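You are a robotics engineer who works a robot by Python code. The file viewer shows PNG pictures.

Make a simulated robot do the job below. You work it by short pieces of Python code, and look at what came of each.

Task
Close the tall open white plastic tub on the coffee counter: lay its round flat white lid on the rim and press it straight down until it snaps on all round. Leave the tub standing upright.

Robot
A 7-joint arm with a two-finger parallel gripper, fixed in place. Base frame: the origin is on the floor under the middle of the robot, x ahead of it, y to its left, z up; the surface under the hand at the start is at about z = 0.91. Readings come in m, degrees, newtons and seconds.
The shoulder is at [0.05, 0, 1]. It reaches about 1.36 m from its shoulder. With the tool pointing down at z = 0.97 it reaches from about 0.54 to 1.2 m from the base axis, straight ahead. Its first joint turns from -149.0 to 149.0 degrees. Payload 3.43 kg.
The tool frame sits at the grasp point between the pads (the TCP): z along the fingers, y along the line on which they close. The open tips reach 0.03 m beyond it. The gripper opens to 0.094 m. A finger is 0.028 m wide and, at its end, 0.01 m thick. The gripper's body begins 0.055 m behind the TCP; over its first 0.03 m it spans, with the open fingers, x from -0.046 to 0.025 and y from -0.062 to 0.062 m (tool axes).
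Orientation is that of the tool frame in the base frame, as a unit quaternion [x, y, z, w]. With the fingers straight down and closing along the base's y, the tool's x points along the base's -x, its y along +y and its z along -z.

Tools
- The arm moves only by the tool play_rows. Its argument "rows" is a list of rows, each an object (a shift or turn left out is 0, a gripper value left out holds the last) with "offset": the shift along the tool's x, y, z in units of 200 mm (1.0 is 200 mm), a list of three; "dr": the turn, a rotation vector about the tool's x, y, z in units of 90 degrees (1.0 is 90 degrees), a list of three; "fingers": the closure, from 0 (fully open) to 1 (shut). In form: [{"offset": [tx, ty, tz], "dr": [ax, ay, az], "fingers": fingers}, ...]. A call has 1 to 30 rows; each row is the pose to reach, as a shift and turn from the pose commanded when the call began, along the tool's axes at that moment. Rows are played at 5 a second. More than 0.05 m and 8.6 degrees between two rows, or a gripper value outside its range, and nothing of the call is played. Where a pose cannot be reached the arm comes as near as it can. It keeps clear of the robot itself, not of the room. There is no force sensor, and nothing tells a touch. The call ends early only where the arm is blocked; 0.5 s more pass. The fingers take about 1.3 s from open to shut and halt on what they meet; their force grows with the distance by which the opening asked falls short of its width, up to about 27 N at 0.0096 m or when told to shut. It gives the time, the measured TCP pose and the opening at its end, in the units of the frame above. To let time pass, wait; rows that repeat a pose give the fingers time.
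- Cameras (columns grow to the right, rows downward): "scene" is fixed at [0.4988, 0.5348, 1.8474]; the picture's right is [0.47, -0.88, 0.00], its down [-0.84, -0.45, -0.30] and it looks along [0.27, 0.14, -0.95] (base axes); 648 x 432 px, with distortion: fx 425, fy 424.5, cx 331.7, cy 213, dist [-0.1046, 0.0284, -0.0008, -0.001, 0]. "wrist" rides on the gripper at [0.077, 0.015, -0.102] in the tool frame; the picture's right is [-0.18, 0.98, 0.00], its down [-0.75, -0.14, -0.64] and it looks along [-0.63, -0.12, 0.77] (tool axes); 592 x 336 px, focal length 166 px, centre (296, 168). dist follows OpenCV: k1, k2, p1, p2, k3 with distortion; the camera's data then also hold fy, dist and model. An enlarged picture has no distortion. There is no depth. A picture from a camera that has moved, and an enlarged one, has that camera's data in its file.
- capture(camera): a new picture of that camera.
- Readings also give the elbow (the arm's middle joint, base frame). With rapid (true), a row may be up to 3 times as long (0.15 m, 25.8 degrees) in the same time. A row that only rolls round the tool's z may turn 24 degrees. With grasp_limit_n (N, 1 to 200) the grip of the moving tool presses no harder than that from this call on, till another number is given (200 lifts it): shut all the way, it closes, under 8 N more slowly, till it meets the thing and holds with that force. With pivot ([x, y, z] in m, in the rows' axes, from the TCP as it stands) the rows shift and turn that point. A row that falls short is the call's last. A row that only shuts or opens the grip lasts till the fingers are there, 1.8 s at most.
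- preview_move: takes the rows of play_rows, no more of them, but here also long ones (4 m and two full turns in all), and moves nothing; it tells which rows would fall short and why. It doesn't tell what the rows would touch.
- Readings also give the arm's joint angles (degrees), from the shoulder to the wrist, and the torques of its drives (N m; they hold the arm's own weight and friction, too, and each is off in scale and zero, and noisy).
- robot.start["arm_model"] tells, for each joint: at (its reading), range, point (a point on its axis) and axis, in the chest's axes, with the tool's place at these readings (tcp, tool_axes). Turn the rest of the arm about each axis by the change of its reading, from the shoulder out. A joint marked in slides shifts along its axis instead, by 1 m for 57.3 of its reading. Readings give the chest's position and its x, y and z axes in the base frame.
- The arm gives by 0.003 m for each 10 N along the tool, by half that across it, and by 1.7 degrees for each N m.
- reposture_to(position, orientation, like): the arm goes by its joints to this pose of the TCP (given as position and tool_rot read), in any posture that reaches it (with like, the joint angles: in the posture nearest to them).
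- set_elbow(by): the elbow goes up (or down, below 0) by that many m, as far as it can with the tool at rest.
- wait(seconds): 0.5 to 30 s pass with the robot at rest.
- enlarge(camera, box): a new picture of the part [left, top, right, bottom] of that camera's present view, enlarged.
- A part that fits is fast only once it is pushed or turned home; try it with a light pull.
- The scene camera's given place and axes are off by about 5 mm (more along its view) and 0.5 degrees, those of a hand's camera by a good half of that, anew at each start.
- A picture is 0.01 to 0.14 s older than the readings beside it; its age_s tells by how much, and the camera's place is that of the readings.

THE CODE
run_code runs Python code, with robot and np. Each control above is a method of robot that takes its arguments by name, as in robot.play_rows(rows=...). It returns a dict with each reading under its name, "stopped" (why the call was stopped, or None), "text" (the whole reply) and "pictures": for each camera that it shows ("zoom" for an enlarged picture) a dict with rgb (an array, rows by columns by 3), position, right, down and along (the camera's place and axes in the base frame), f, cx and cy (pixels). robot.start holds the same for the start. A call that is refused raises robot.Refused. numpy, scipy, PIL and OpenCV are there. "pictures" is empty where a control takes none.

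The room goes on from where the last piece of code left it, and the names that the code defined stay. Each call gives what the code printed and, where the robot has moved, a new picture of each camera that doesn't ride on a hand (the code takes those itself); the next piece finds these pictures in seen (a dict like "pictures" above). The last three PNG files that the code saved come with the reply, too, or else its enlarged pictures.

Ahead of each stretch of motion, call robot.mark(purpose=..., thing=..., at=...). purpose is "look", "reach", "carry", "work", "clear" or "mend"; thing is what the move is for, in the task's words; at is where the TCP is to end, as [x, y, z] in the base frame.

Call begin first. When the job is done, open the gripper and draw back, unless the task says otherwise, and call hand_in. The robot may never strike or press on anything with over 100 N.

Request:
begin()

```text
The code runs in /workdir/runs/start0.
t: 0.0
position: [0.8064, 0.5697, 1.2586]
tool_rot: [0.0, 1.0, 0.003, 0.005]
grip_width: 0.0938
joint angles: [-37.0, 115.8, 14.8, 16.7, 0.0, -115.2, 37.0]
joint torques: [2.15, 32.74, 16.2, 13.5, -0.04, -0.29, -0.2]
elbow: [0.7323, 0.5144, 1.4133]
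chest position: [-0.0003, -0.0001, 1.0009]
chest axes: [[1.0, 0.0, 0.0], [0.0, 1.0, 0.0], [0.0, 0.0, 1.0]]
at 0 s; pictures: scene
```

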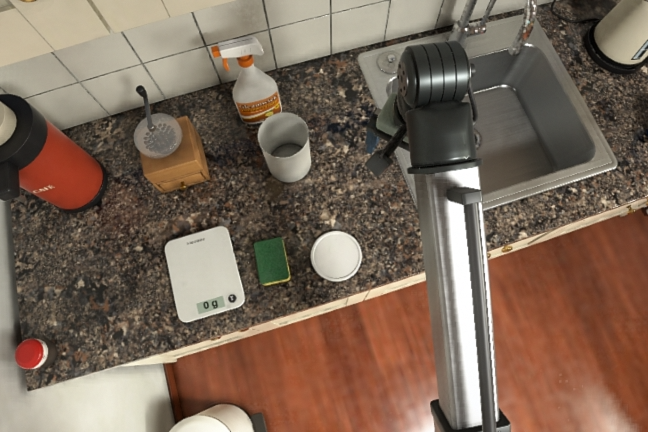

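```python
import json
from PIL import Image
s=robot.start
for k,v in s.items():
    if k!='pictures': print(k, v)
for k,v in s['pictures'].items():
    print(k,{a:b for a,b in v.items() if a!='rgb'})
z1=robot.enlarge(camera='scene',box=[235,95,343,203])['pictures']['zoom']
z2=robot.enlarge(camera='scene',box=[282,202,390,310])['pictures']['zoom']
w=robot.capture(camera='wrist')['pictures']['wrist']
for n,p in (('z1',z1),('z2',z2),('w0',w)):
    print(n,p['rgb'].shape,{a:b for a,b in p.items() if a!='rgb'})
    Image.fromarray(p['rgb']).save(n+'.png')
```

```text
stopped None
text t: 0.0
position: [0.8064, 0.5697, 1.2586]
tool_rot: [0.0, 1.0, 0.003, 0.005]
grip_width: 0.0938
joint angles: [-37.0, 115.8, 14.8, 16.7, 0.0, -115.2, 37.0]
joint torques: [2.15, 32.74, 16.2, 13.5, -0.04, -0.29, -0.2]
elbow: [0.7323, 0.5144, 1.4133]
chest position: [-0.0003, -0.0001, 1.0009]
chest axes: [[1.0, 0.0, 0.0], [0.0, 1.0, 0.0], [0.0, 0.0, 1.0]]
t 0.0
position [0.8064, 0.5697, 1.2586]
tool_rot [0.0, 1.0, 0.003, 0.005]
grip_width 0.0938
joint angles [-37.0, 115.8, 14.8, 16.7, 0.0, -115.2, 37.0]
joint torques [2.15, 32.74, 16.2, 13.5, -0.04, -0.29, -0.2]
elbow [0.7323, 0.5144, 1.4133]
chest position [-0.0003, -0.0001, 1.0009]
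chest axes [[1.0, 0.0, 0.0], [0.0, 1.0, 0.0], [0.0, 0.0, 1.0]]
arm_model {'at': [-36.96, 115.83, 14.82, 16.73, 0.0, -115.17, 36.96], 'range': [[-147.0, 147.0], [38.0, 138.0], [0.0, 19.0], [0.0, 19.0], [-164.0, 164.0], [-115.0, 115.0], [-172.0, 172.0]], 'point': [[0.05, 0.0, -0.13], [0.05, 0.0, 0.0], [0.5093, 0.3456, 0.2783], [0.7336, 0.5145, 0.4142], [0.7336, 0.5145, 0.4142], [0.8055, 0.5686, 0.4577], [0.8061, 0.569, 0.3927]], 'axis': [[0.0, 0.0, -1.0], [0.6013, -0.799, 0.0], [0.7192, 0.5412, 0.4357], [0.7192, 0.5412, 0.4357], [0.7192, 0.5412, 0.4357], [0.6013, -0.799, 0.0], [0.0093, 0.0069, -0.9999]], 'slides': [False, False, True, True, False, False, False], 'tcp': [0.8074, 0.57, 0.2577], 'tool_axes': [[-1.0, 0.0, -0.0093], [-0.0001, 1.0, 0.0069], [0.0093, 0.0069, -0.9999]]}
scene {'position': array([0.4988, 0.5348, 1.8474]), 'right': array([ 0.4677, -0.8839,  0.    ]), 'down': array([-0.8426, -0.4459, -0.302 ]), 'along': array([ 0.2669,  0.1412, -0.9533]), 'f': 425.0, 'cx': 331.7, 'cy': 213.0, 'fy': 424.5, 'dist': array([-0.1046,  0.0284, -0.0008, -0.001 ,  0.    ]), 'model': 'radial', 'age_s': 0.096}
wrist {'position': array([0.7296, 0.5845, 1.3593]), 'right': array([0.1841, 0.9829, 0.0081]), 'down': array([ 0.7476, -0.1455,  0.6481]), 'along': array([ 0.6381, -0.1133, -0.7615]), 'f': 166.5, 'cx': 296.0, 'cy': 168.0, 'age_s': 0.041}
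z1 (436, 648, 3) {'position': array([0.4988, 0.5348, 1.8474]), 'right': array([ 0.4677, -0.8839,  0.    ]), 'down': array([-0.8426, -0.4459, -0.302 ]), 'along': array([ 0.2669,  0.1412, -0.9533]), 'f': 1691.9, 'cx': 496.0, 'cy': 476.1, 'age_s': 0.096}
z2 (436, 648, 3) {'position': array([0.4988, 0.5348, 1.8474]), 'right': array([ 0.4677, -0.8839,  0.    ]), 'down': array([-0.8426, -0.4459, -0.302 ]), 'along': array([ 0.2669,  0.1412, -0.9533]), 'f': 1701.6, 'cx': 306.3, 'cy': 44.0, 'age_s': 0.096}
w0 (336, 592, 3) {'position': array([0.7296, 0.5845, 1.3593]), 'right': array([0.1841, 0.9829, 0.0081]), 'down': array([ 0.7476, -0.1455,  0.6481]), 'along': array([ 0.6381, -0.1133, -0.7615]), 'f': 166.5, 'cx': 296.0, 'cy': 168.0, 'age_s': 0.041}
at 0 s; pictures: z1.png, z2.png, w0.png
```

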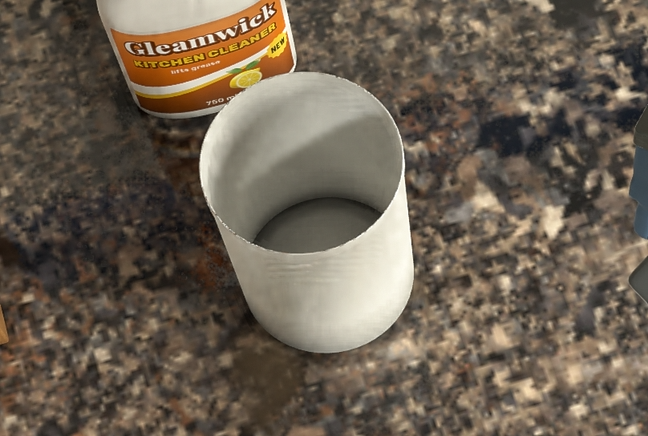

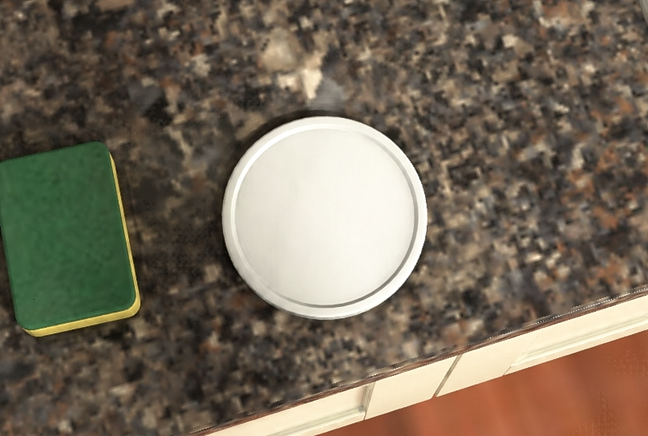

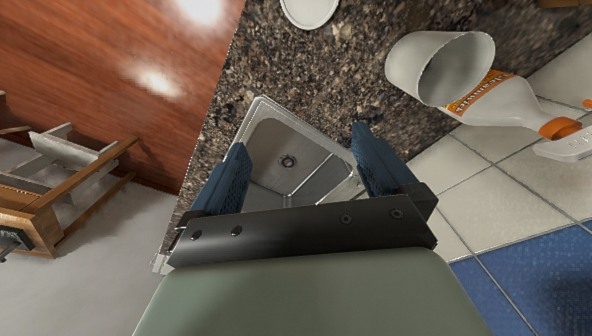

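```python
z3=robot.enlarge(camera='scene',box=[297,228,375,286])['pictures']['zoom']
z4=robot.enlarge(camera='scene',box=[245,105,325,190])['pictures']['zoom']
z5=robot.enlarge(camera='wrist',box=[260,0,360,56])['pictures']['zoom']
for n,p in (('z3',z3),('z4',z4),('z5',z5)):
    print(n,p['rgb'].shape,{a:b for a,b in p.items() if a!='rgb'})
    im=Image.fromarray(p['rgb']); im=im.resize((im.width*2,im.height*2),Image.BICUBIC); im.save(n+'.png')
```

```text
z3 (436, 648, 3) {'position': array([0.4988, 0.5348, 1.8474]), 'right': array([ 0.4677, -0.8839,  0.    ]), 'down': array([-0.8426, -0.4459, -0.302 ]), 'along': array([ 0.2669,  0.1412, -0.9533]), 'f': 3173.7, 'cx': 291.4, 'cy': -112.5, 'age_s': 0.096}
z4 (436, 648, 3) {'position': array([0.4988, 0.5348, 1.8474]), 'right': array([ 0.4677, -0.8839,  0.    ]), 'down': array([-0.8426, -0.4459, -0.302 ]), 'along': array([ 0.2669,  0.1412, -0.9533]), 'f': 2151.0, 'cx': 562.4, 'cy': 552.7, 'age_s': 0.096}
z5 (336, 592, 3) {'position': array([0.7296, 0.5845, 1.3593]), 'right': array([0.1841, 0.9829, 0.0081]), 'down': array([ 0.7476, -0.1455,  0.6481]), 'along': array([ 0.6381, -0.1133, -0.7615]), 'f': 985.7, 'cx': 213.1, 'cy': 994.6, 'age_s': 0.041}
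at 0 s; pictures: z3.png, z4.png, z5.png
```

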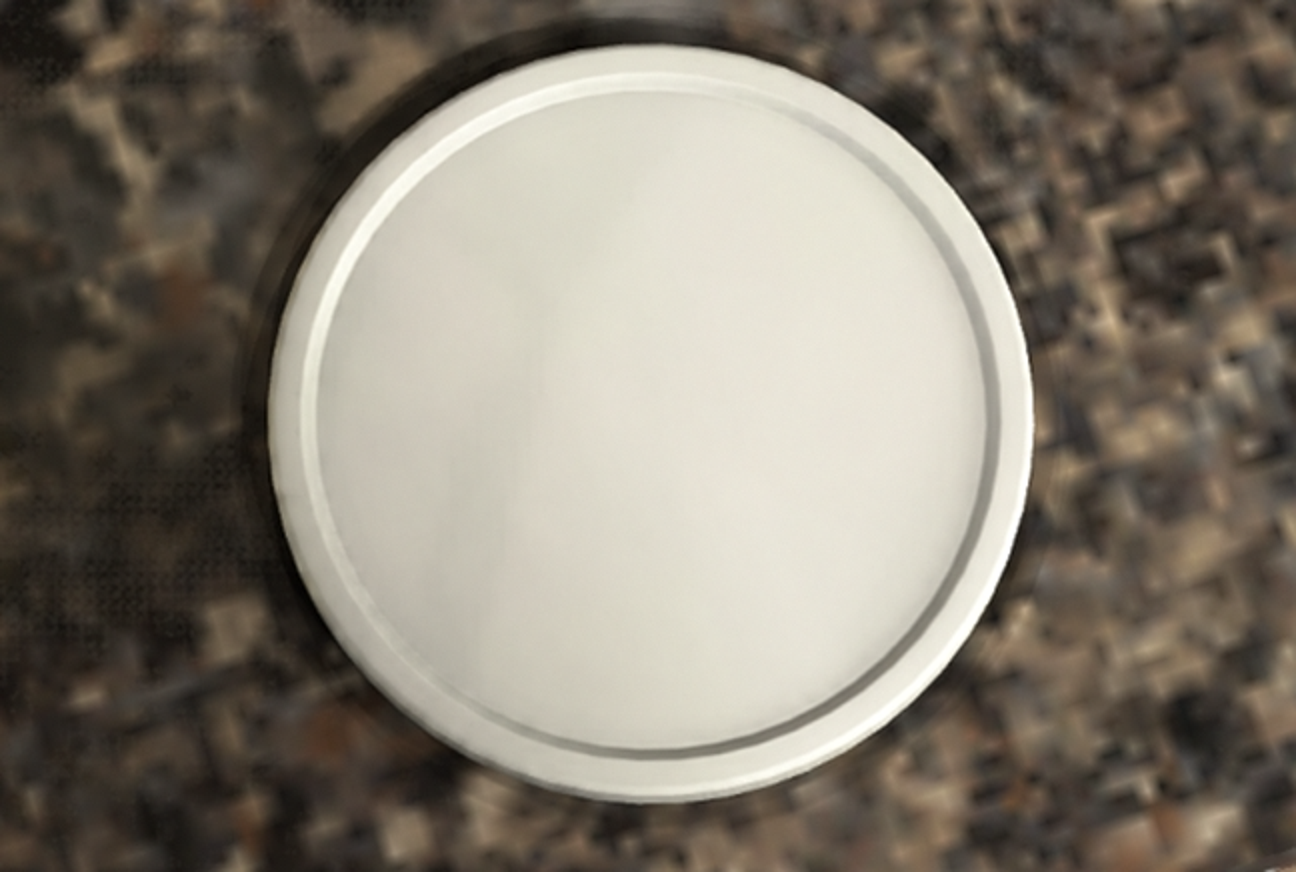

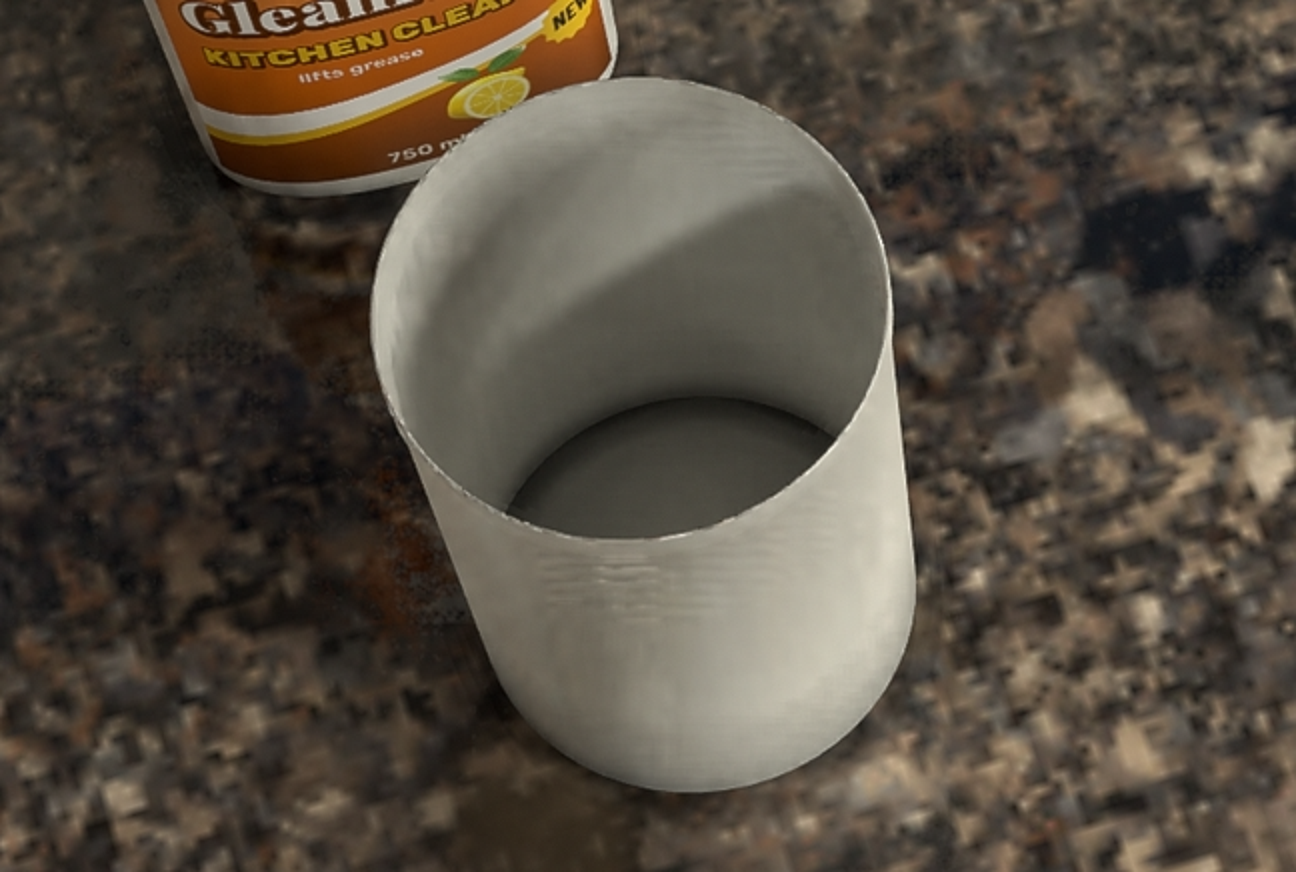

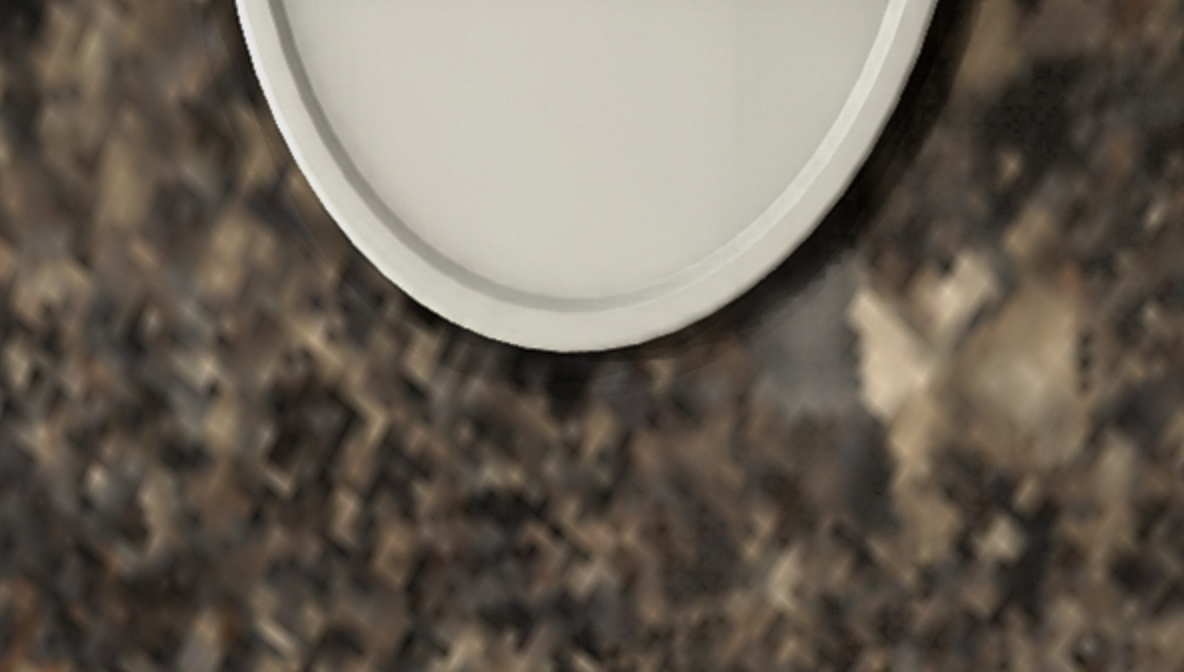

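```python
from scipy.spatial.transform import Rotation as R
from scipy.optimize import least_squares
import cv2
def ray(p,u,v):
    x=(u-p['cx'])/p['f']; y=(v-p['cy'])/p.get('fy',p['f'])
    if 'dist' in p and p['dist'] is not None:
        K=np.array([[p['f'],0,p['cx']],[0,p['fy'],p['cy']],[0,0,1]])
        x,y=cv2.undistortPoints(np.array([[[u,v]]],float),K,np.array(p['dist']))[0,0]
    d=p['along']+x*p['right']+y*p['down']; return d/np.linalg.norm(d)
def onz(p,u,v,z):
    d=ray(p,u,v); t=(z-p['position'][2])/d[2]; return p['position']+t*d
def proj(p,X):
    X=np.atleast_2d(X)-p['position']; zc=X@p['along']; x=X@p['right']/zc; y=X@p['down']/zc
    if 'dist' in p:
        k1,k2,p1,p2,k3=p['dist']; r2=x*x+y*y; g=1+k1*r2+k2*r2*r2+k3*r2**3
        x,y=x*g+2*p1*x*y+p2*(r2+2*x*x), y*g+p1*(r2+2*y*y)+2*p2*x*y
    return np.c_[p['cx']+p['f']*x,p['cy']+p.get('fy',p['f'])*y]
def fitc(P):
    P=np.array(P)[:,:2]; A=np.c_[2*P,np.ones(len(P))]; s=np.linalg.lstsq(A,(P**2).sum(1),rcond=None)[0]
    c=s[:2]; r=np.sqrt(s[2]+c@c); return c,r,np.std(np.linalg.norm(P-c,axis=1))
h=lambda L:[((u-.5)/2,(v-.5)/2) for u,v in L]
lid_o=h([(650,44),(269,420),(1033,430),(650,800),(400,137),(900,137),(380,695),(920,695)])
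lid_i=h([(650,91),(317,420),(986,420),(650,748)])
lid_m=h([(650,73),(301,420),(1000,420),(650,760)])
for z in (0.91,0.92):
  for L in (lid_o,lid_m,lid_i):
    print(z,fitc([onz(z3,u,v,z) for u,v in L]))
rim=h([(640,77),(371,315),(891,300),(630,540),(500,512),(800,480),(420,180),(850,175),(500,115),(780,112),(405,428),(860,400)])
bot=h([(690,792),(560,750),(840,735),(905,640),(505,680)])
print('bot',fitc([onz(z4,u,v,0.91) for u,v in bot]))
for z in (1.0,1.03,1.05,1.07,1.09):
    print(z,fitc([onz(z4,u,v,z) for u,v in rim]))
print('edge',[onz(z2,u,v,0.91) for u,v in ((200,432),(400,367),(640,288))])
print('wrist lid',[ (z,fitc([onz(z5,u,v,z) for u,v in h([(236,0),(300,170),(400,290),(570,351),(700,320),(850,185),(938,0)])])) for z in (0.9,0.91,0.92,0.93)])
z6=robot.enlarge(camera='wrist',box=[370,15,520,120])['pictures']['zoom']
im=Image.fromarray(z6['rgb']); im=im.resize((im.width*2,im.height*2),Image.BICUBIC); im.save('z6.png')
z7=robot.enlarge(camera='wrist',box=[180,100,440,240])['pictures']['zoom']
im=Image.fromarray(z7['rgb']); im=im.resize((im.width*2,im.height*2),Image.BICUBIC); im.save('z7.png')
z8=robot.enlarge(camera='scene',box=[330,30,510,190])['pictures']['zoom']
im=Image.fromarray(z8['rgb']); im=im.resize((im.width*2,im.height*2),Image.BICUBIC); im.save('z8.png')
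```

```text
0.91 (array([0.67673506, 0.6175092 ]), np.float64(0.05763439666076505), np.float64(0.0002548839058227499))
0.91 (array([0.67752083, 0.61792652]), np.float64(0.052451459980760534), np.float64(2.413397930271475e-05))
0.91 (array([0.67711992, 0.6175444 ]), np.float64(0.05016783369453947), np.float64(4.517742495366816e-05))
0.92 (array([0.67483689, 0.61662688]), np.float64(0.05701956418090726), np.float64(0.0002521648541284607))
0.92 (array([0.67561427, 0.61703975]), np.float64(0.05189191805649398), np.float64(2.387652272806264e-05))
0.92 (array([0.67521764, 0.6166617 ]), np.float64(0.04963265304918458), np.float64(4.469548101348245e-05))
bot (array([0.82658256, 0.82297187]), np.float64(0.05040103885452311), np.float64(0.0003334988244313893))
1.0 (array([0.84860904, 0.84261842]), np.float64(0.05676503919099828), np.float64(0.0003960174118264659))
1.03 (array([0.83622496, 0.83172091]), np.float64(0.05475542014952734), np.float64(0.0003819974420898622))
1.05 (array([0.8279689, 0.8244559]), np.float64(0.05341567412189761), np.float64(0.00037265079559879375))
1.07 (array([0.81971285, 0.81719089]), np.float64(0.05207592809426985), np.float64(0.00036330414910772465))
1.09 (array([0.81145679, 0.80992588]), np.float64(0.05073618206662888), np.float64(0.0003539575026166492))
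edge [array([0.54057487, 0.62168681, 0.91      ]), array([0.62189511, 0.5421146 , 0.91      ]), array([0.72246955, 0.44442704, 0.91      ])]
wrist lid [(0.9, (array([0.68167084, 0.62409202]), np.float64(0.059853535751160626), np.float64(0.00012765042637768052))), (0.91, (array([0.68271436, 0.62323001]), np.float64(0.05855038888090122), np.float64(0.00012487118783255312))), (0.92, (array([0.68375789, 0.622368  ]), np.float64(0.05724724201064119), np.float64(0.00012209194928743157))), (0.93, (array([0.68480142, 0.62150599]), np.float64(0.0559440951403815), np.float64(0.0001193127107422761)))]
at 0 s; pictures: z6.png, z7.png, z8.png
```

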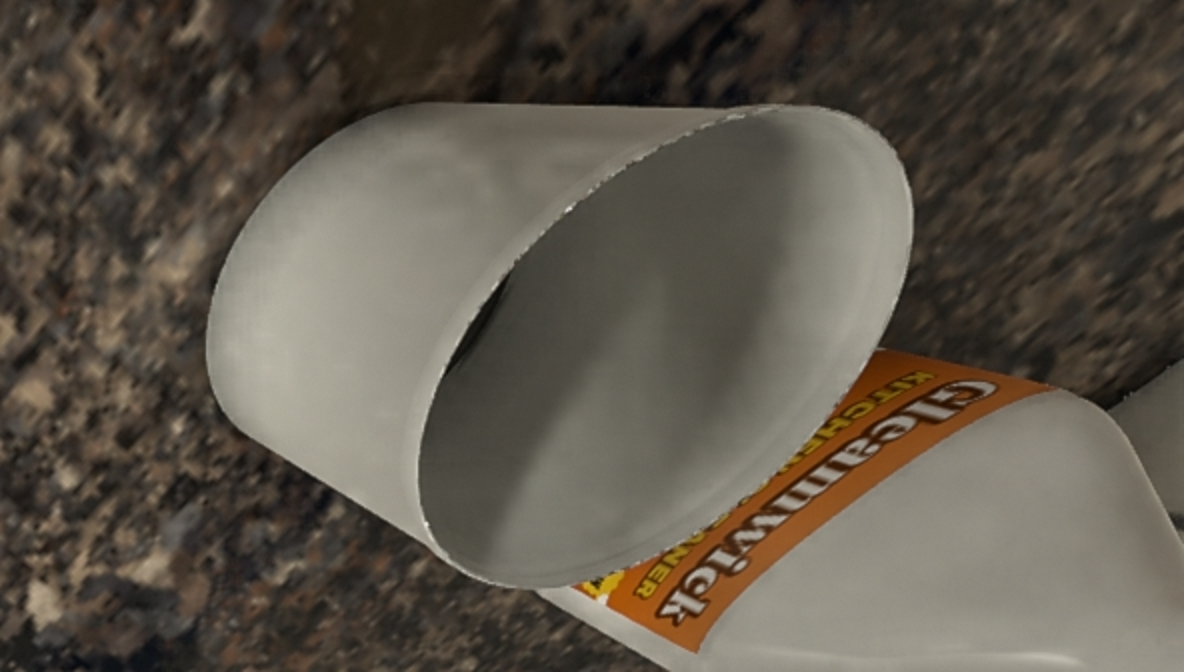

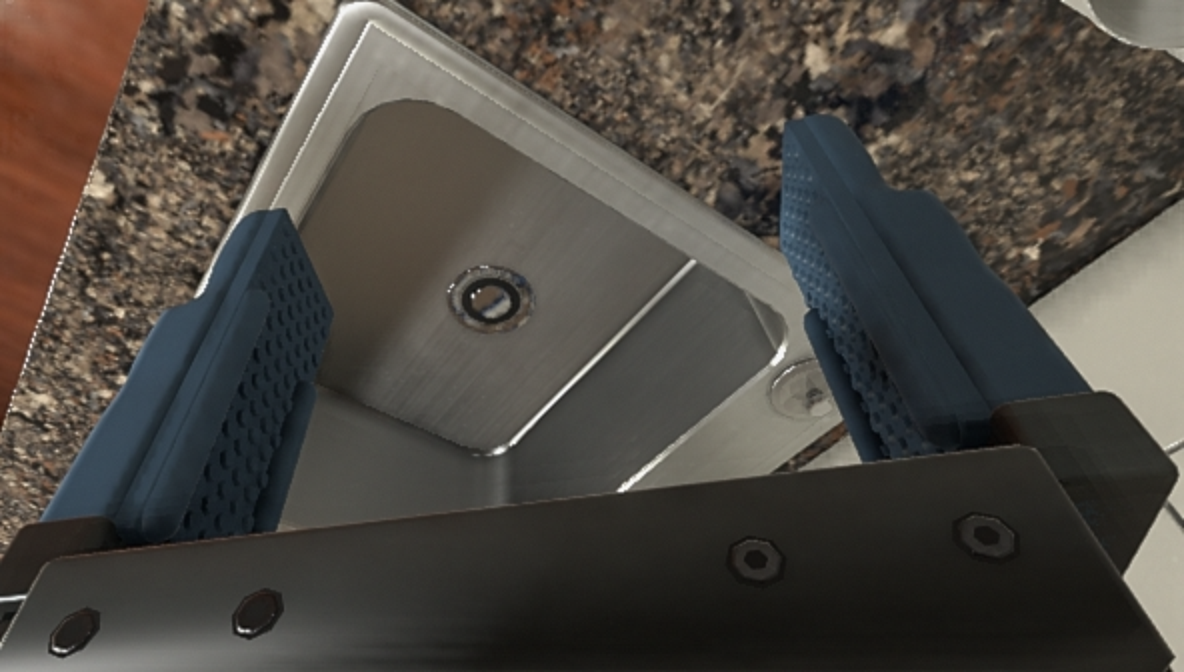

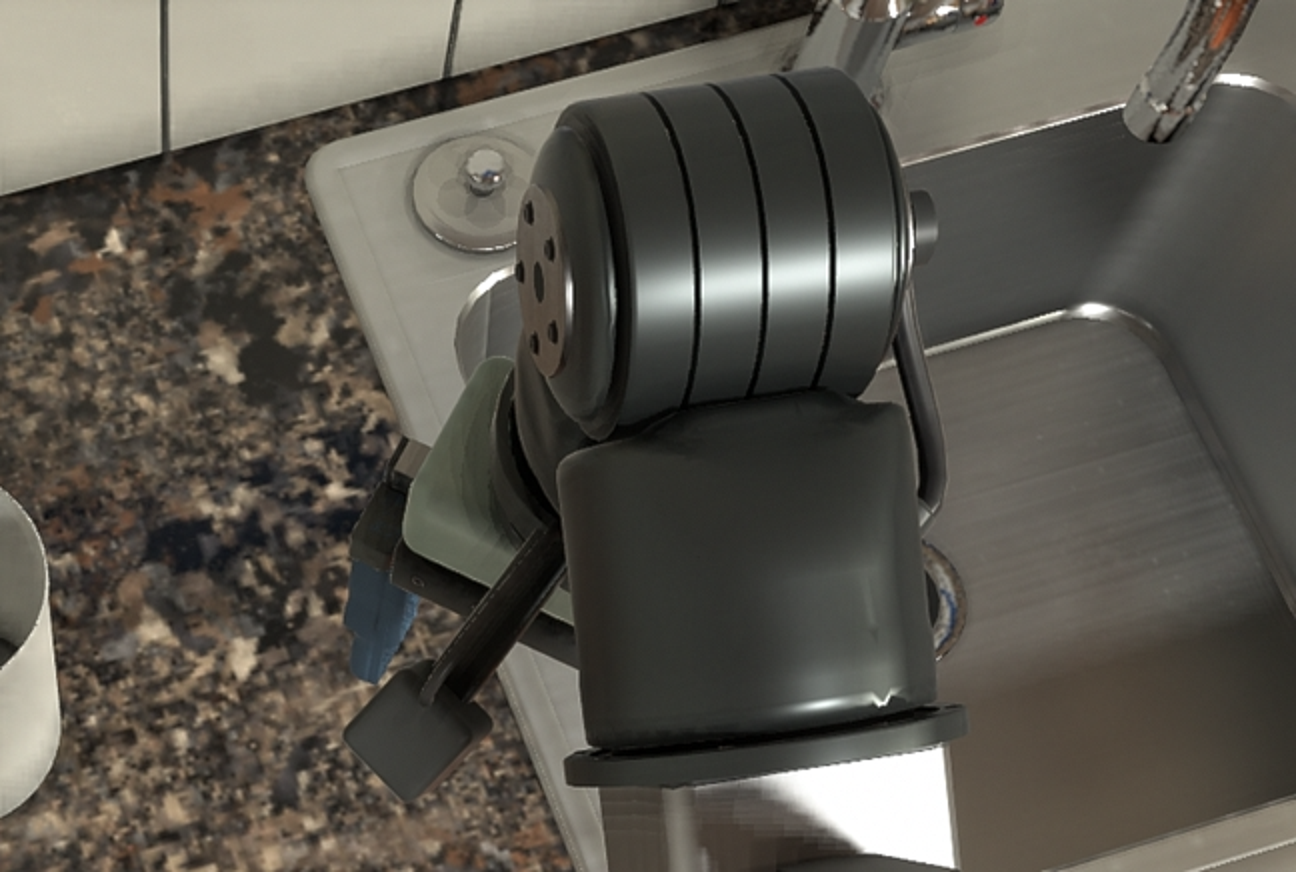

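```python
def sv(p,n,k=2):
    im=Image.fromarray(p['rgb']); im=im.resize((im.width*k,im.height*k),Image.BICUBIC); im.save(n+'.png')
fl=robot.enlarge(camera='wrist',box=[185,135,290,200])['pictures']['zoom']
fr=robot.enlarge(camera='wrist',box=[310,112,415,177])['pictures']['zoom']
def boost(p,n,k=2,g=0.6):
    a=(255*(p['rgb']/255.)**g).astype(np.uint8); im=Image.fromarray(a); im=im.resize((im.width*k,im.height*k),Image.BICUBIC); im.save(n+'.png')
boost(fl,'fl'); boost(fr,'fr')
for p in (fl,fr,z6): print({a:b for a,b in p.items() if a!='rgb'})
z9=robot.enlarge(camera='scene',box=[190,25,340,190])['pictures']['zoom']; sv(z9,'z9')
```

```text
{'position': array([0.7296, 0.5845, 1.3593]), 'right': array([0.1841, 0.9829, 0.0081]), 'down': array([ 0.7476, -0.1455,  0.6481]), 'along': array([ 0.6381, -0.1133, -0.7615]), 'f': 860.7, 'cx': 598.4, 'cy': 170.6, 'age_s': 0.041}
{'position': array([0.7296, 0.5845, 1.3593]), 'right': array([0.1841, 0.9829, 0.0081]), 'down': array([ 0.7476, -0.1455,  0.6481]), 'along': array([ 0.6381, -0.1133, -0.7615]), 'f': 860.7, 'cx': -47.8, 'cy': 289.5, 'age_s': 0.041}
{'position': array([0.7296, 0.5845, 1.3593]), 'right': array([0.1841, 0.9829, 0.0081]), 'down': array([ 0.7476, -0.1455,  0.6481]), 'along': array([ 0.6381, -0.1133, -0.7615]), 'f': 532.8, 'cx': -180.8, 'cy': 489.6, 'age_s': 0.041}
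at 0 s; pictures: fl.png, fr.png, z9.png
```

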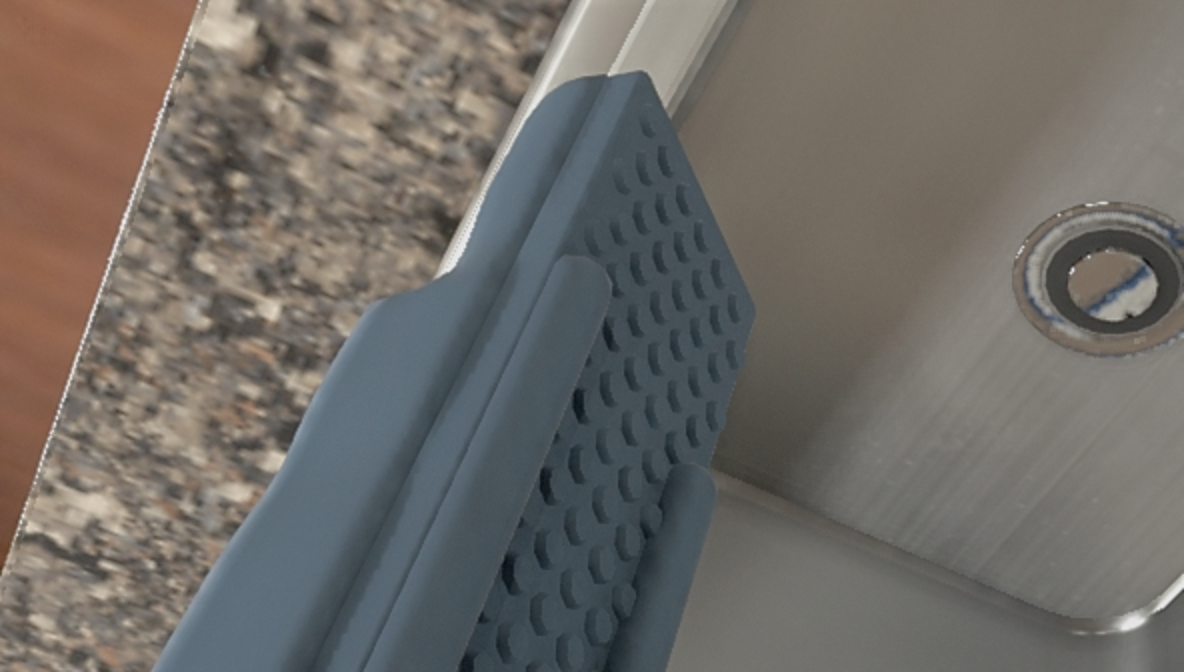

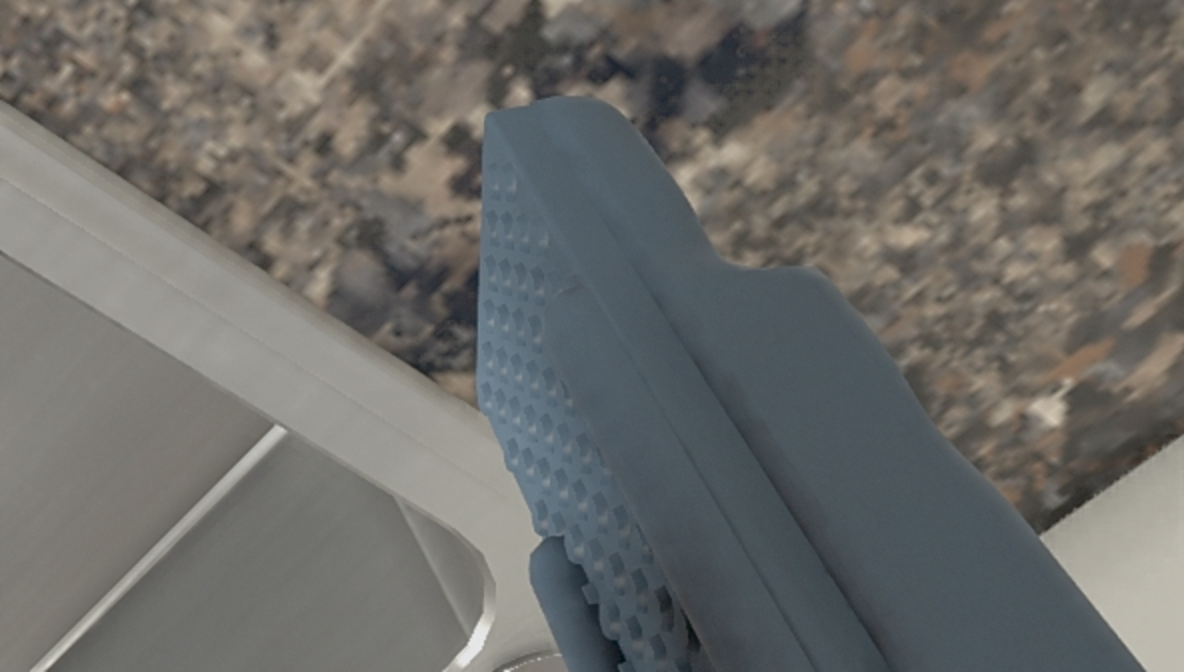

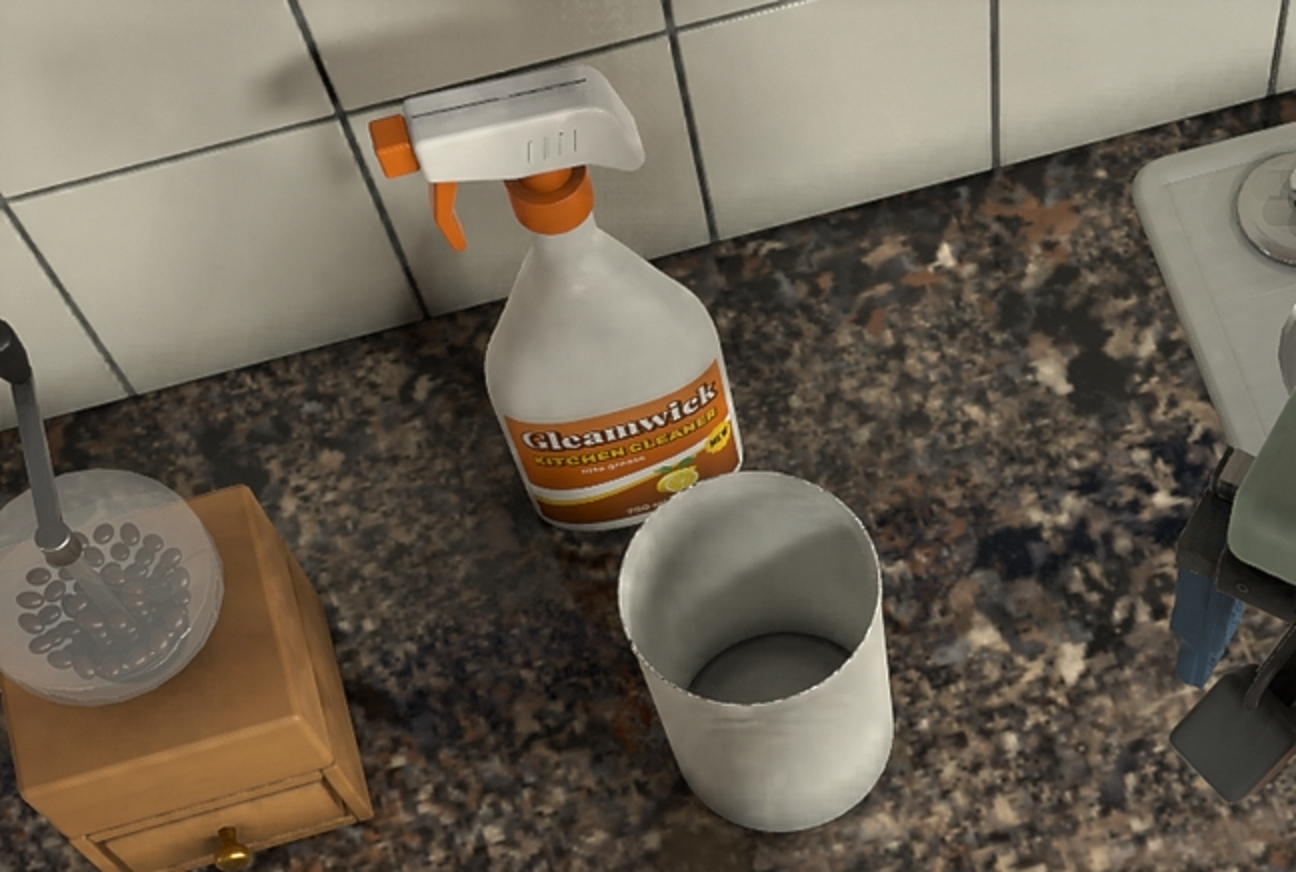

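```python
def pose(r): return np.array(r['position']),R.from_quat(r['tool_rot'])
P0,R0=pose(robot.start)
def totool(p,P,Rr):
    q=dict(p); q['position']=Rr.inv().apply(p['position']-P)
    for k in ('right','down','along'): q[k]=Rr.inv().apply(p[k])
    return q
tl=totool(fl,P0,R0); tr=totool(fr,P0,R0)
print({a:b for a,b in tl.items() if a!='rgb'})
for a,b in (((646,69),(487,113)),((757,308),(477,402))):
    dl=ray(tl,*h([a])[0]); dr=ray(tr,*h([b])[0])
    for gap in (0.0938,0.095,0.096):
        t=np.linalg.lstsq(np.c_[-dl,dr],np.array([0,gap,0]),rcond=None)[0]
        print(gap,tl['position']+t[0]*dl,tr['position']+t[1]*dr)
def tri(obs):
    A=np.zeros((3,3)); b=np.zeros(3)
    for p,(u,v) in obs:
        d=ray(p,u,v); M=np.eye(3)-np.outer(d,d); A+=M; b+=M@p['position']
    X=np.linalg.solve(A,b); return X,[np.linalg.norm(np.cross(X-p['position'],ray(p,*uv))) for p,uv in obs]
print('neck',tri([(z9,h([(552,200)])[0]),(w,(558,129))]))
print('k',tri([(z9,h([(710,392)])[0]),(z6,h([(680,612)])[0])]))
rimw=h([(800,105),(912,210),(880,345),(800,450),(660,553),(530,588),(425,520),(421,440),(470,320),(570,207),(690,130)])
for z in (1.04,1.05,1.06,1.07):
    print(z,fitc([onz(z6,u,v,z) for u,v in rimw]),fitc([onz(z4,u,v,z) for u,v in rim]))
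inb=h([(510,510),(580,435),(700,396),(780,410),(835,436)])
for z in (0.91,0.93): print(z,fitc([onz(z4,u,v,z) for u,v in inb]))
sc=robot.start['pictures']['scene']
for n,uv in dict(sinkcorner=(358,55),sinknear=(425,218),sponge=(290,280),sponge2=(283,237),scale=(243,303),grinder=(210,180),wall=(330,53),wall2=(195,90)).items(): print(n,onz(sc,*uv,0.91))
```

```text
{'position': array([ 0.07578964,  0.01540622, -0.10137233]), 'right': array([-1.84142307e-01,  9.82925384e-01, -3.61312315e-04]), 'down': array([-0.75404777, -0.14163134, -0.64145316]), 'along': array([-0.63045675, -0.11788595,  0.76714923]), 'f': 860.7, 'cx': 598.4, 'cy': 170.6, 'age_s': 0.041}
0.0938 [ 0.00993919 -0.04435706  0.02520442] [0.01005538 0.04944275 0.02526478]
0.095 [ 0.00909676 -0.04512162  0.02682374] [0.00921443 0.04987819 0.02688487]
0.096 [ 0.00839472 -0.04575876  0.02817317] [0.00851364 0.05024105 0.02823495]
0.0938 [-0.0169846  -0.04439767  0.02586292] [-0.01761805  0.04939575  0.02539794]
0.095 [-0.01817147 -0.04516275  0.02749067] [-0.01881303  0.04983058  0.02701974]
0.096 [-0.01916054 -0.04580032  0.02884712] [-0.01980885  0.05019295  0.02837123]
neck (array([0.90744713, 0.94349167, 1.137537  ]), [np.float64(0.006189542844505845), np.float64(0.006189542844505562)])
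k (array([0.92264215, 0.90106658, 1.01335425]), [np.float64(0.0045818184993910716), np.float64(0.004581818499391048)])
1.04 (array([0.8407441 , 0.84135186]), np.float64(0.056314744311667), np.float64(0.0002745244011989238)) (array([0.83209693, 0.8280884 ]), np.float64(0.05408554713571994), np.float64(0.00037732411884432886))
1.05 (array([0.83726323, 0.83330764]), np.float64(0.054551050471639335), np.float64(0.00026592670620365495)) (array([0.8279689, 0.8244559]), np.float64(0.05341567412189761), np.float64(0.00037265079559879375))
1.06 (array([0.83378237, 0.82526342]), np.float64(0.052787356631630866), np.float64(0.000257329011208377)) (array([0.82384087, 0.8208234 ]), np.float64(0.05274580110808506), np.float64(0.00036797747235325326))
1.07 (array([0.8303015 , 0.81721921]), np.float64(0.051023662791641416), np.float64(0.0002487313162131365)) (array([0.81971285, 0.81719089]), np.float64(0.05207592809426985), np.float64(0.00036330414910772465))
0.91 (array([0.82783871, 0.82295696]), np.float64(0.05068785910075058), np.float64(0.000198323442920911))
0.93 (array([0.82081847, 0.81680896]), np.float64(0.04960640275129762), np.float64(0.00019409209146106147))
sinkcorner [1.18497795 0.81836183 0.91      ]
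sinknear [0.85161758 0.47674827 0.91      ]
sponge [0.58059341 0.68233221 0.91      ]
sponge2 [0.65867758 0.74478044 0.91      ]
scale [0.48782681 0.74830864 0.91      ]
grinder [0.69832549 0.96970325 0.91      ]
wall [1.15561416 0.88728351 0.91      ]
wall2 [0.89177393 1.14447732 0.91      ]
at 0 s; pictures: none, as the robot has not moved
```

```python
from scipy.spatial.transform import Slerp
DOWN=R.from_quat([0,1,0,0])
def yawR(deg): return R.from_euler('z',deg,degrees=True)*DOWN
cmdP=P0.copy(); cmdR=R0
log=[]
def mkrows(poses,fing=None):
    rows=[]
    for i,(P,Rr) in enumerate(poses):
        row={'offset':(cmdR.inv().apply(P-cmdP)/0.2).tolist(),'dr':((cmdR.inv()*Rr).as_rotvec(degrees=True)/90).tolist()}
        if fing is not None:
            f=fing[i] if hasattr(fing,'__len__') else fing
            if f is not None: row['fingers']=float(f)
        rows.append(row)
    return rows
def ease(n): 
    t=np.arange(1,n+1)/n; return 0.5*(t+t*t*(3-2*t))
def line(Pa,Ra,Pb,Rb,n,e=True):
    s=ease(n) if e else np.arange(1,n+1)/n
    sl=Slerp([0,1],R.concatenate([Ra,Rb]))
    return [(np.array(Pa)+(np.array(Pb)-np.array(Pa))*k,sl(min(k,1.0))) for k in s]
def play(poses,fing=None,**kw):
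    global cmdP,cmdR,last
    r=robot.play_rows(rows=mkrows(poses,fing),**kw)
    cmdP,cmdR=np.array(poses[-1][0],float),poses[-1][1]
    last=r; log.append(r)
    P,Rr=pose(r)
    print('t',r['t'],'stopped',r['stopped'],'pos',P,'err mm',np.round((P-cmdP)*1e3,1),'rot err',np.round((Rr*cmdR.inv()).as_rotvec(degrees=True),2),'grip',r['grip_width'])
    print('  q',r['joint angles'],'tau',r['joint torques'])
    return r
nrm=np.array([0.698,0.716,0]); nrm/=np.linalg.norm(nrm)
YAW=np.degrees(np.arctan2(nrm[1],nrm[0]))
Rg=yawR(YAW)
lidc=np.array([0.678,0.619,0.92])
Ph=lidc+nrm*0.052; Ph[2]=1.0
poses=line(cmdP,cmdR,Ph,Rg,9)
print(robot.preview_move(rows=mkrows(poses))['text'])
robot.mark(purpose='reach',thing='lid',at=[float(Ph[0]),float(Ph[1]),0.942])
r=play(poses,0.0)
print(r['text'])
w1=robot.capture(camera='wrist')['pictures']['wrist']; sv(w1,'w1')
print({a:b for a,b in w1.items() if a!='rgb'})
```

```text
every row is in reach
t 2.3 stopped None pos [0.7138 0.6563 0.9992] err mm [-0.5  0.1 -0.8] rot err [ 0.15 -0.06 -0.3 ] grip 0.0938
  q [-44.7, 102.1, 12.1, 13.9, 0.0, -101.9, -0.9] tau [1.46, 32.94, 7.96, 6.71, 0.13, -0.22, -0.21]
t: 2.3
position: [0.7138, 0.6563, 0.9992]
tool_rot: [-0.386, 0.922, 0.001, 0.001]
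grip_width: 0.0938
joint angles: [-44.7, 102.1, 12.1, 13.9, 0.0, -101.9, -0.9]
joint torques: [1.46, 32.94, 7.96, 6.71, 0.13, -0.22, -0.21]
elbow: [0.6441, 0.5861, 1.1793]
joints allow a turn about the tool's z of: [170.0, -170.0]
chest position: [-0.0003, -0.0001, 1.0009]
chest axes: [[1.0, 0.0, 0.0], [0.0, 1.0, 0.0], [0.0, 0.0, 1.0]]
{'position': array([0.6492, 0.6111, 1.101 ]), 'right': array([-5.730e-01,  8.195e-01,  3.000e-04]), 'down': array([0.6264, 0.4377, 0.645 ]), 'along': array([ 0.5285,  0.3698, -0.7641]), 'f': 166.5, 'cx': 296.0, 'cy': 168.0, 'age_s': 0.03}
at 2 s; pictures: scene, w1.png
```

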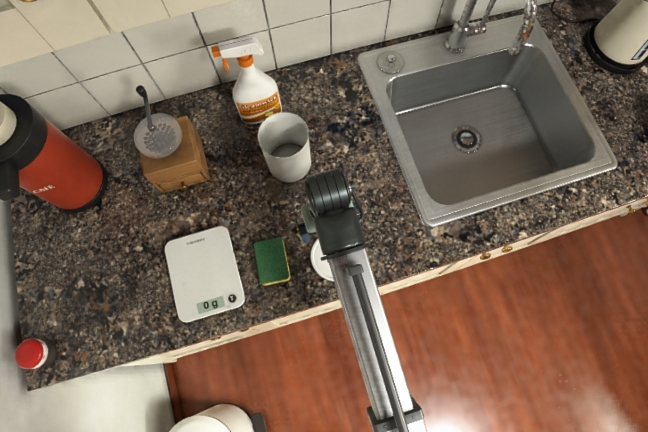

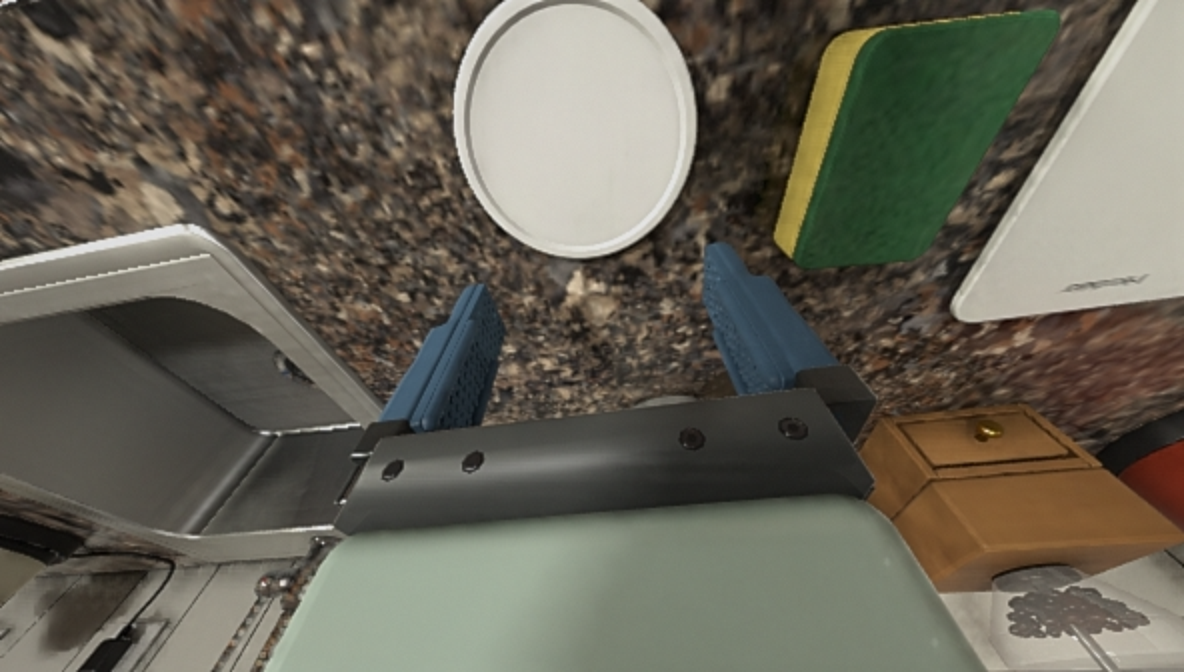

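```python
a1=robot.enlarge(camera='wrist',box=[200,0,380,135])['pictures']['zoom']; sv(a1,'a1')
print({a:b for a,b in a1.items() if a!='rgb'})
r1=last
from scipy.ndimage import map_coordinates, gaussian_filter
def gray(p): return p['rgb'].astype(float).mean(2)
def edgefit(p,c,r,z,span=0.006,angs=np.arange(0,360,3),sign=-1,thr=8):
    g=gaussian_filter(gray(p),0.7); out=[];uvs=[]
    H,W=g.shape
    for a in np.radians(angs):
        rs=np.linspace(r-span,r+span,121)
        X=np.c_[c[0]+rs*np.cos(a),c[1]+rs*np.sin(a),np.full(len(rs),z)]
        uv=proj(p,X)
        if uv[:,0].min()<1 or uv[:,1].min()<1 or uv[:,0].max()>W-2 or uv[:,1].max()>H-2: continue
        v=map_coordinates(g,[uv[:,1],uv[:,0]],order=1); d=gaussian_filter(v,1.5,order=1)*sign
        i=np.argmax(d)
        if 3<i<117 and d[i]*10>thr: out.append(X[i]); uvs.append(uv[i])
    return np.array(out),np.array(uvs)
X,uvA=edgefit(a1,(0.682,0.622),0.057,0.92)
for z in (0.91,0.915,0.92,0.925): print(z,len(X),fitc([onz(a1,u,v,z) for u,v in uvA]))
# counter plane by ortho-image correlation between views
def ortho(p,z,x0,x1,y0,y1,res=0.001):
    xs=np.arange(x0,x1,res); ys=np.arange(y0,y1,res); XX,YY=np.meshgrid(xs,ys)
    uv=proj(p,np.c_[XX.ravel(),YY.ravel(),np.full(XX.size,z)])
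    g=gray(p); return map_coordinates(g,[uv[:,1],uv[:,0]],order=1,cval=np.nan).reshape(XX.shape)
oo=[ortho(p,0.91,0.55,0.95,0.45,0.85) for p in (w,w1,sc)]
Image.fromarray(np.nan_to_num(np.hstack(oo)).clip(0,255).astype(np.uint8)).save('ortho.png')
```

```text
{'position': array([0.6492, 0.6111, 1.101 ]), 'right': array([-5.730e-01,  8.195e-01,  3.000e-04]), 'down': array([0.6264, 0.4377, 0.645 ]), 'along': array([ 0.5285,  0.3698, -0.7641]), 'f': 414.4, 'cx': 310.9, 'cy': 418.1, 'age_s': 0.03}
0.91 94 (array([0.68410255, 0.62534052]), np.float64(0.06024289845135051), np.float64(8.554698587650356e-05))
0.915 94 (array([0.68318887, 0.62496773]), np.float64(0.05866585922487477), np.float64(8.330753598445291e-05))
0.92 94 (array([0.68227519, 0.62459495]), np.float64(0.0570888199983977), np.float64(8.106808609239095e-05))
0.925 94 (array([0.68136151, 0.62422216]), np.float64(0.05551178077192217), np.float64(7.882863620033307e-05))
at 2 s; pictures: a1.png, ortho.png
```

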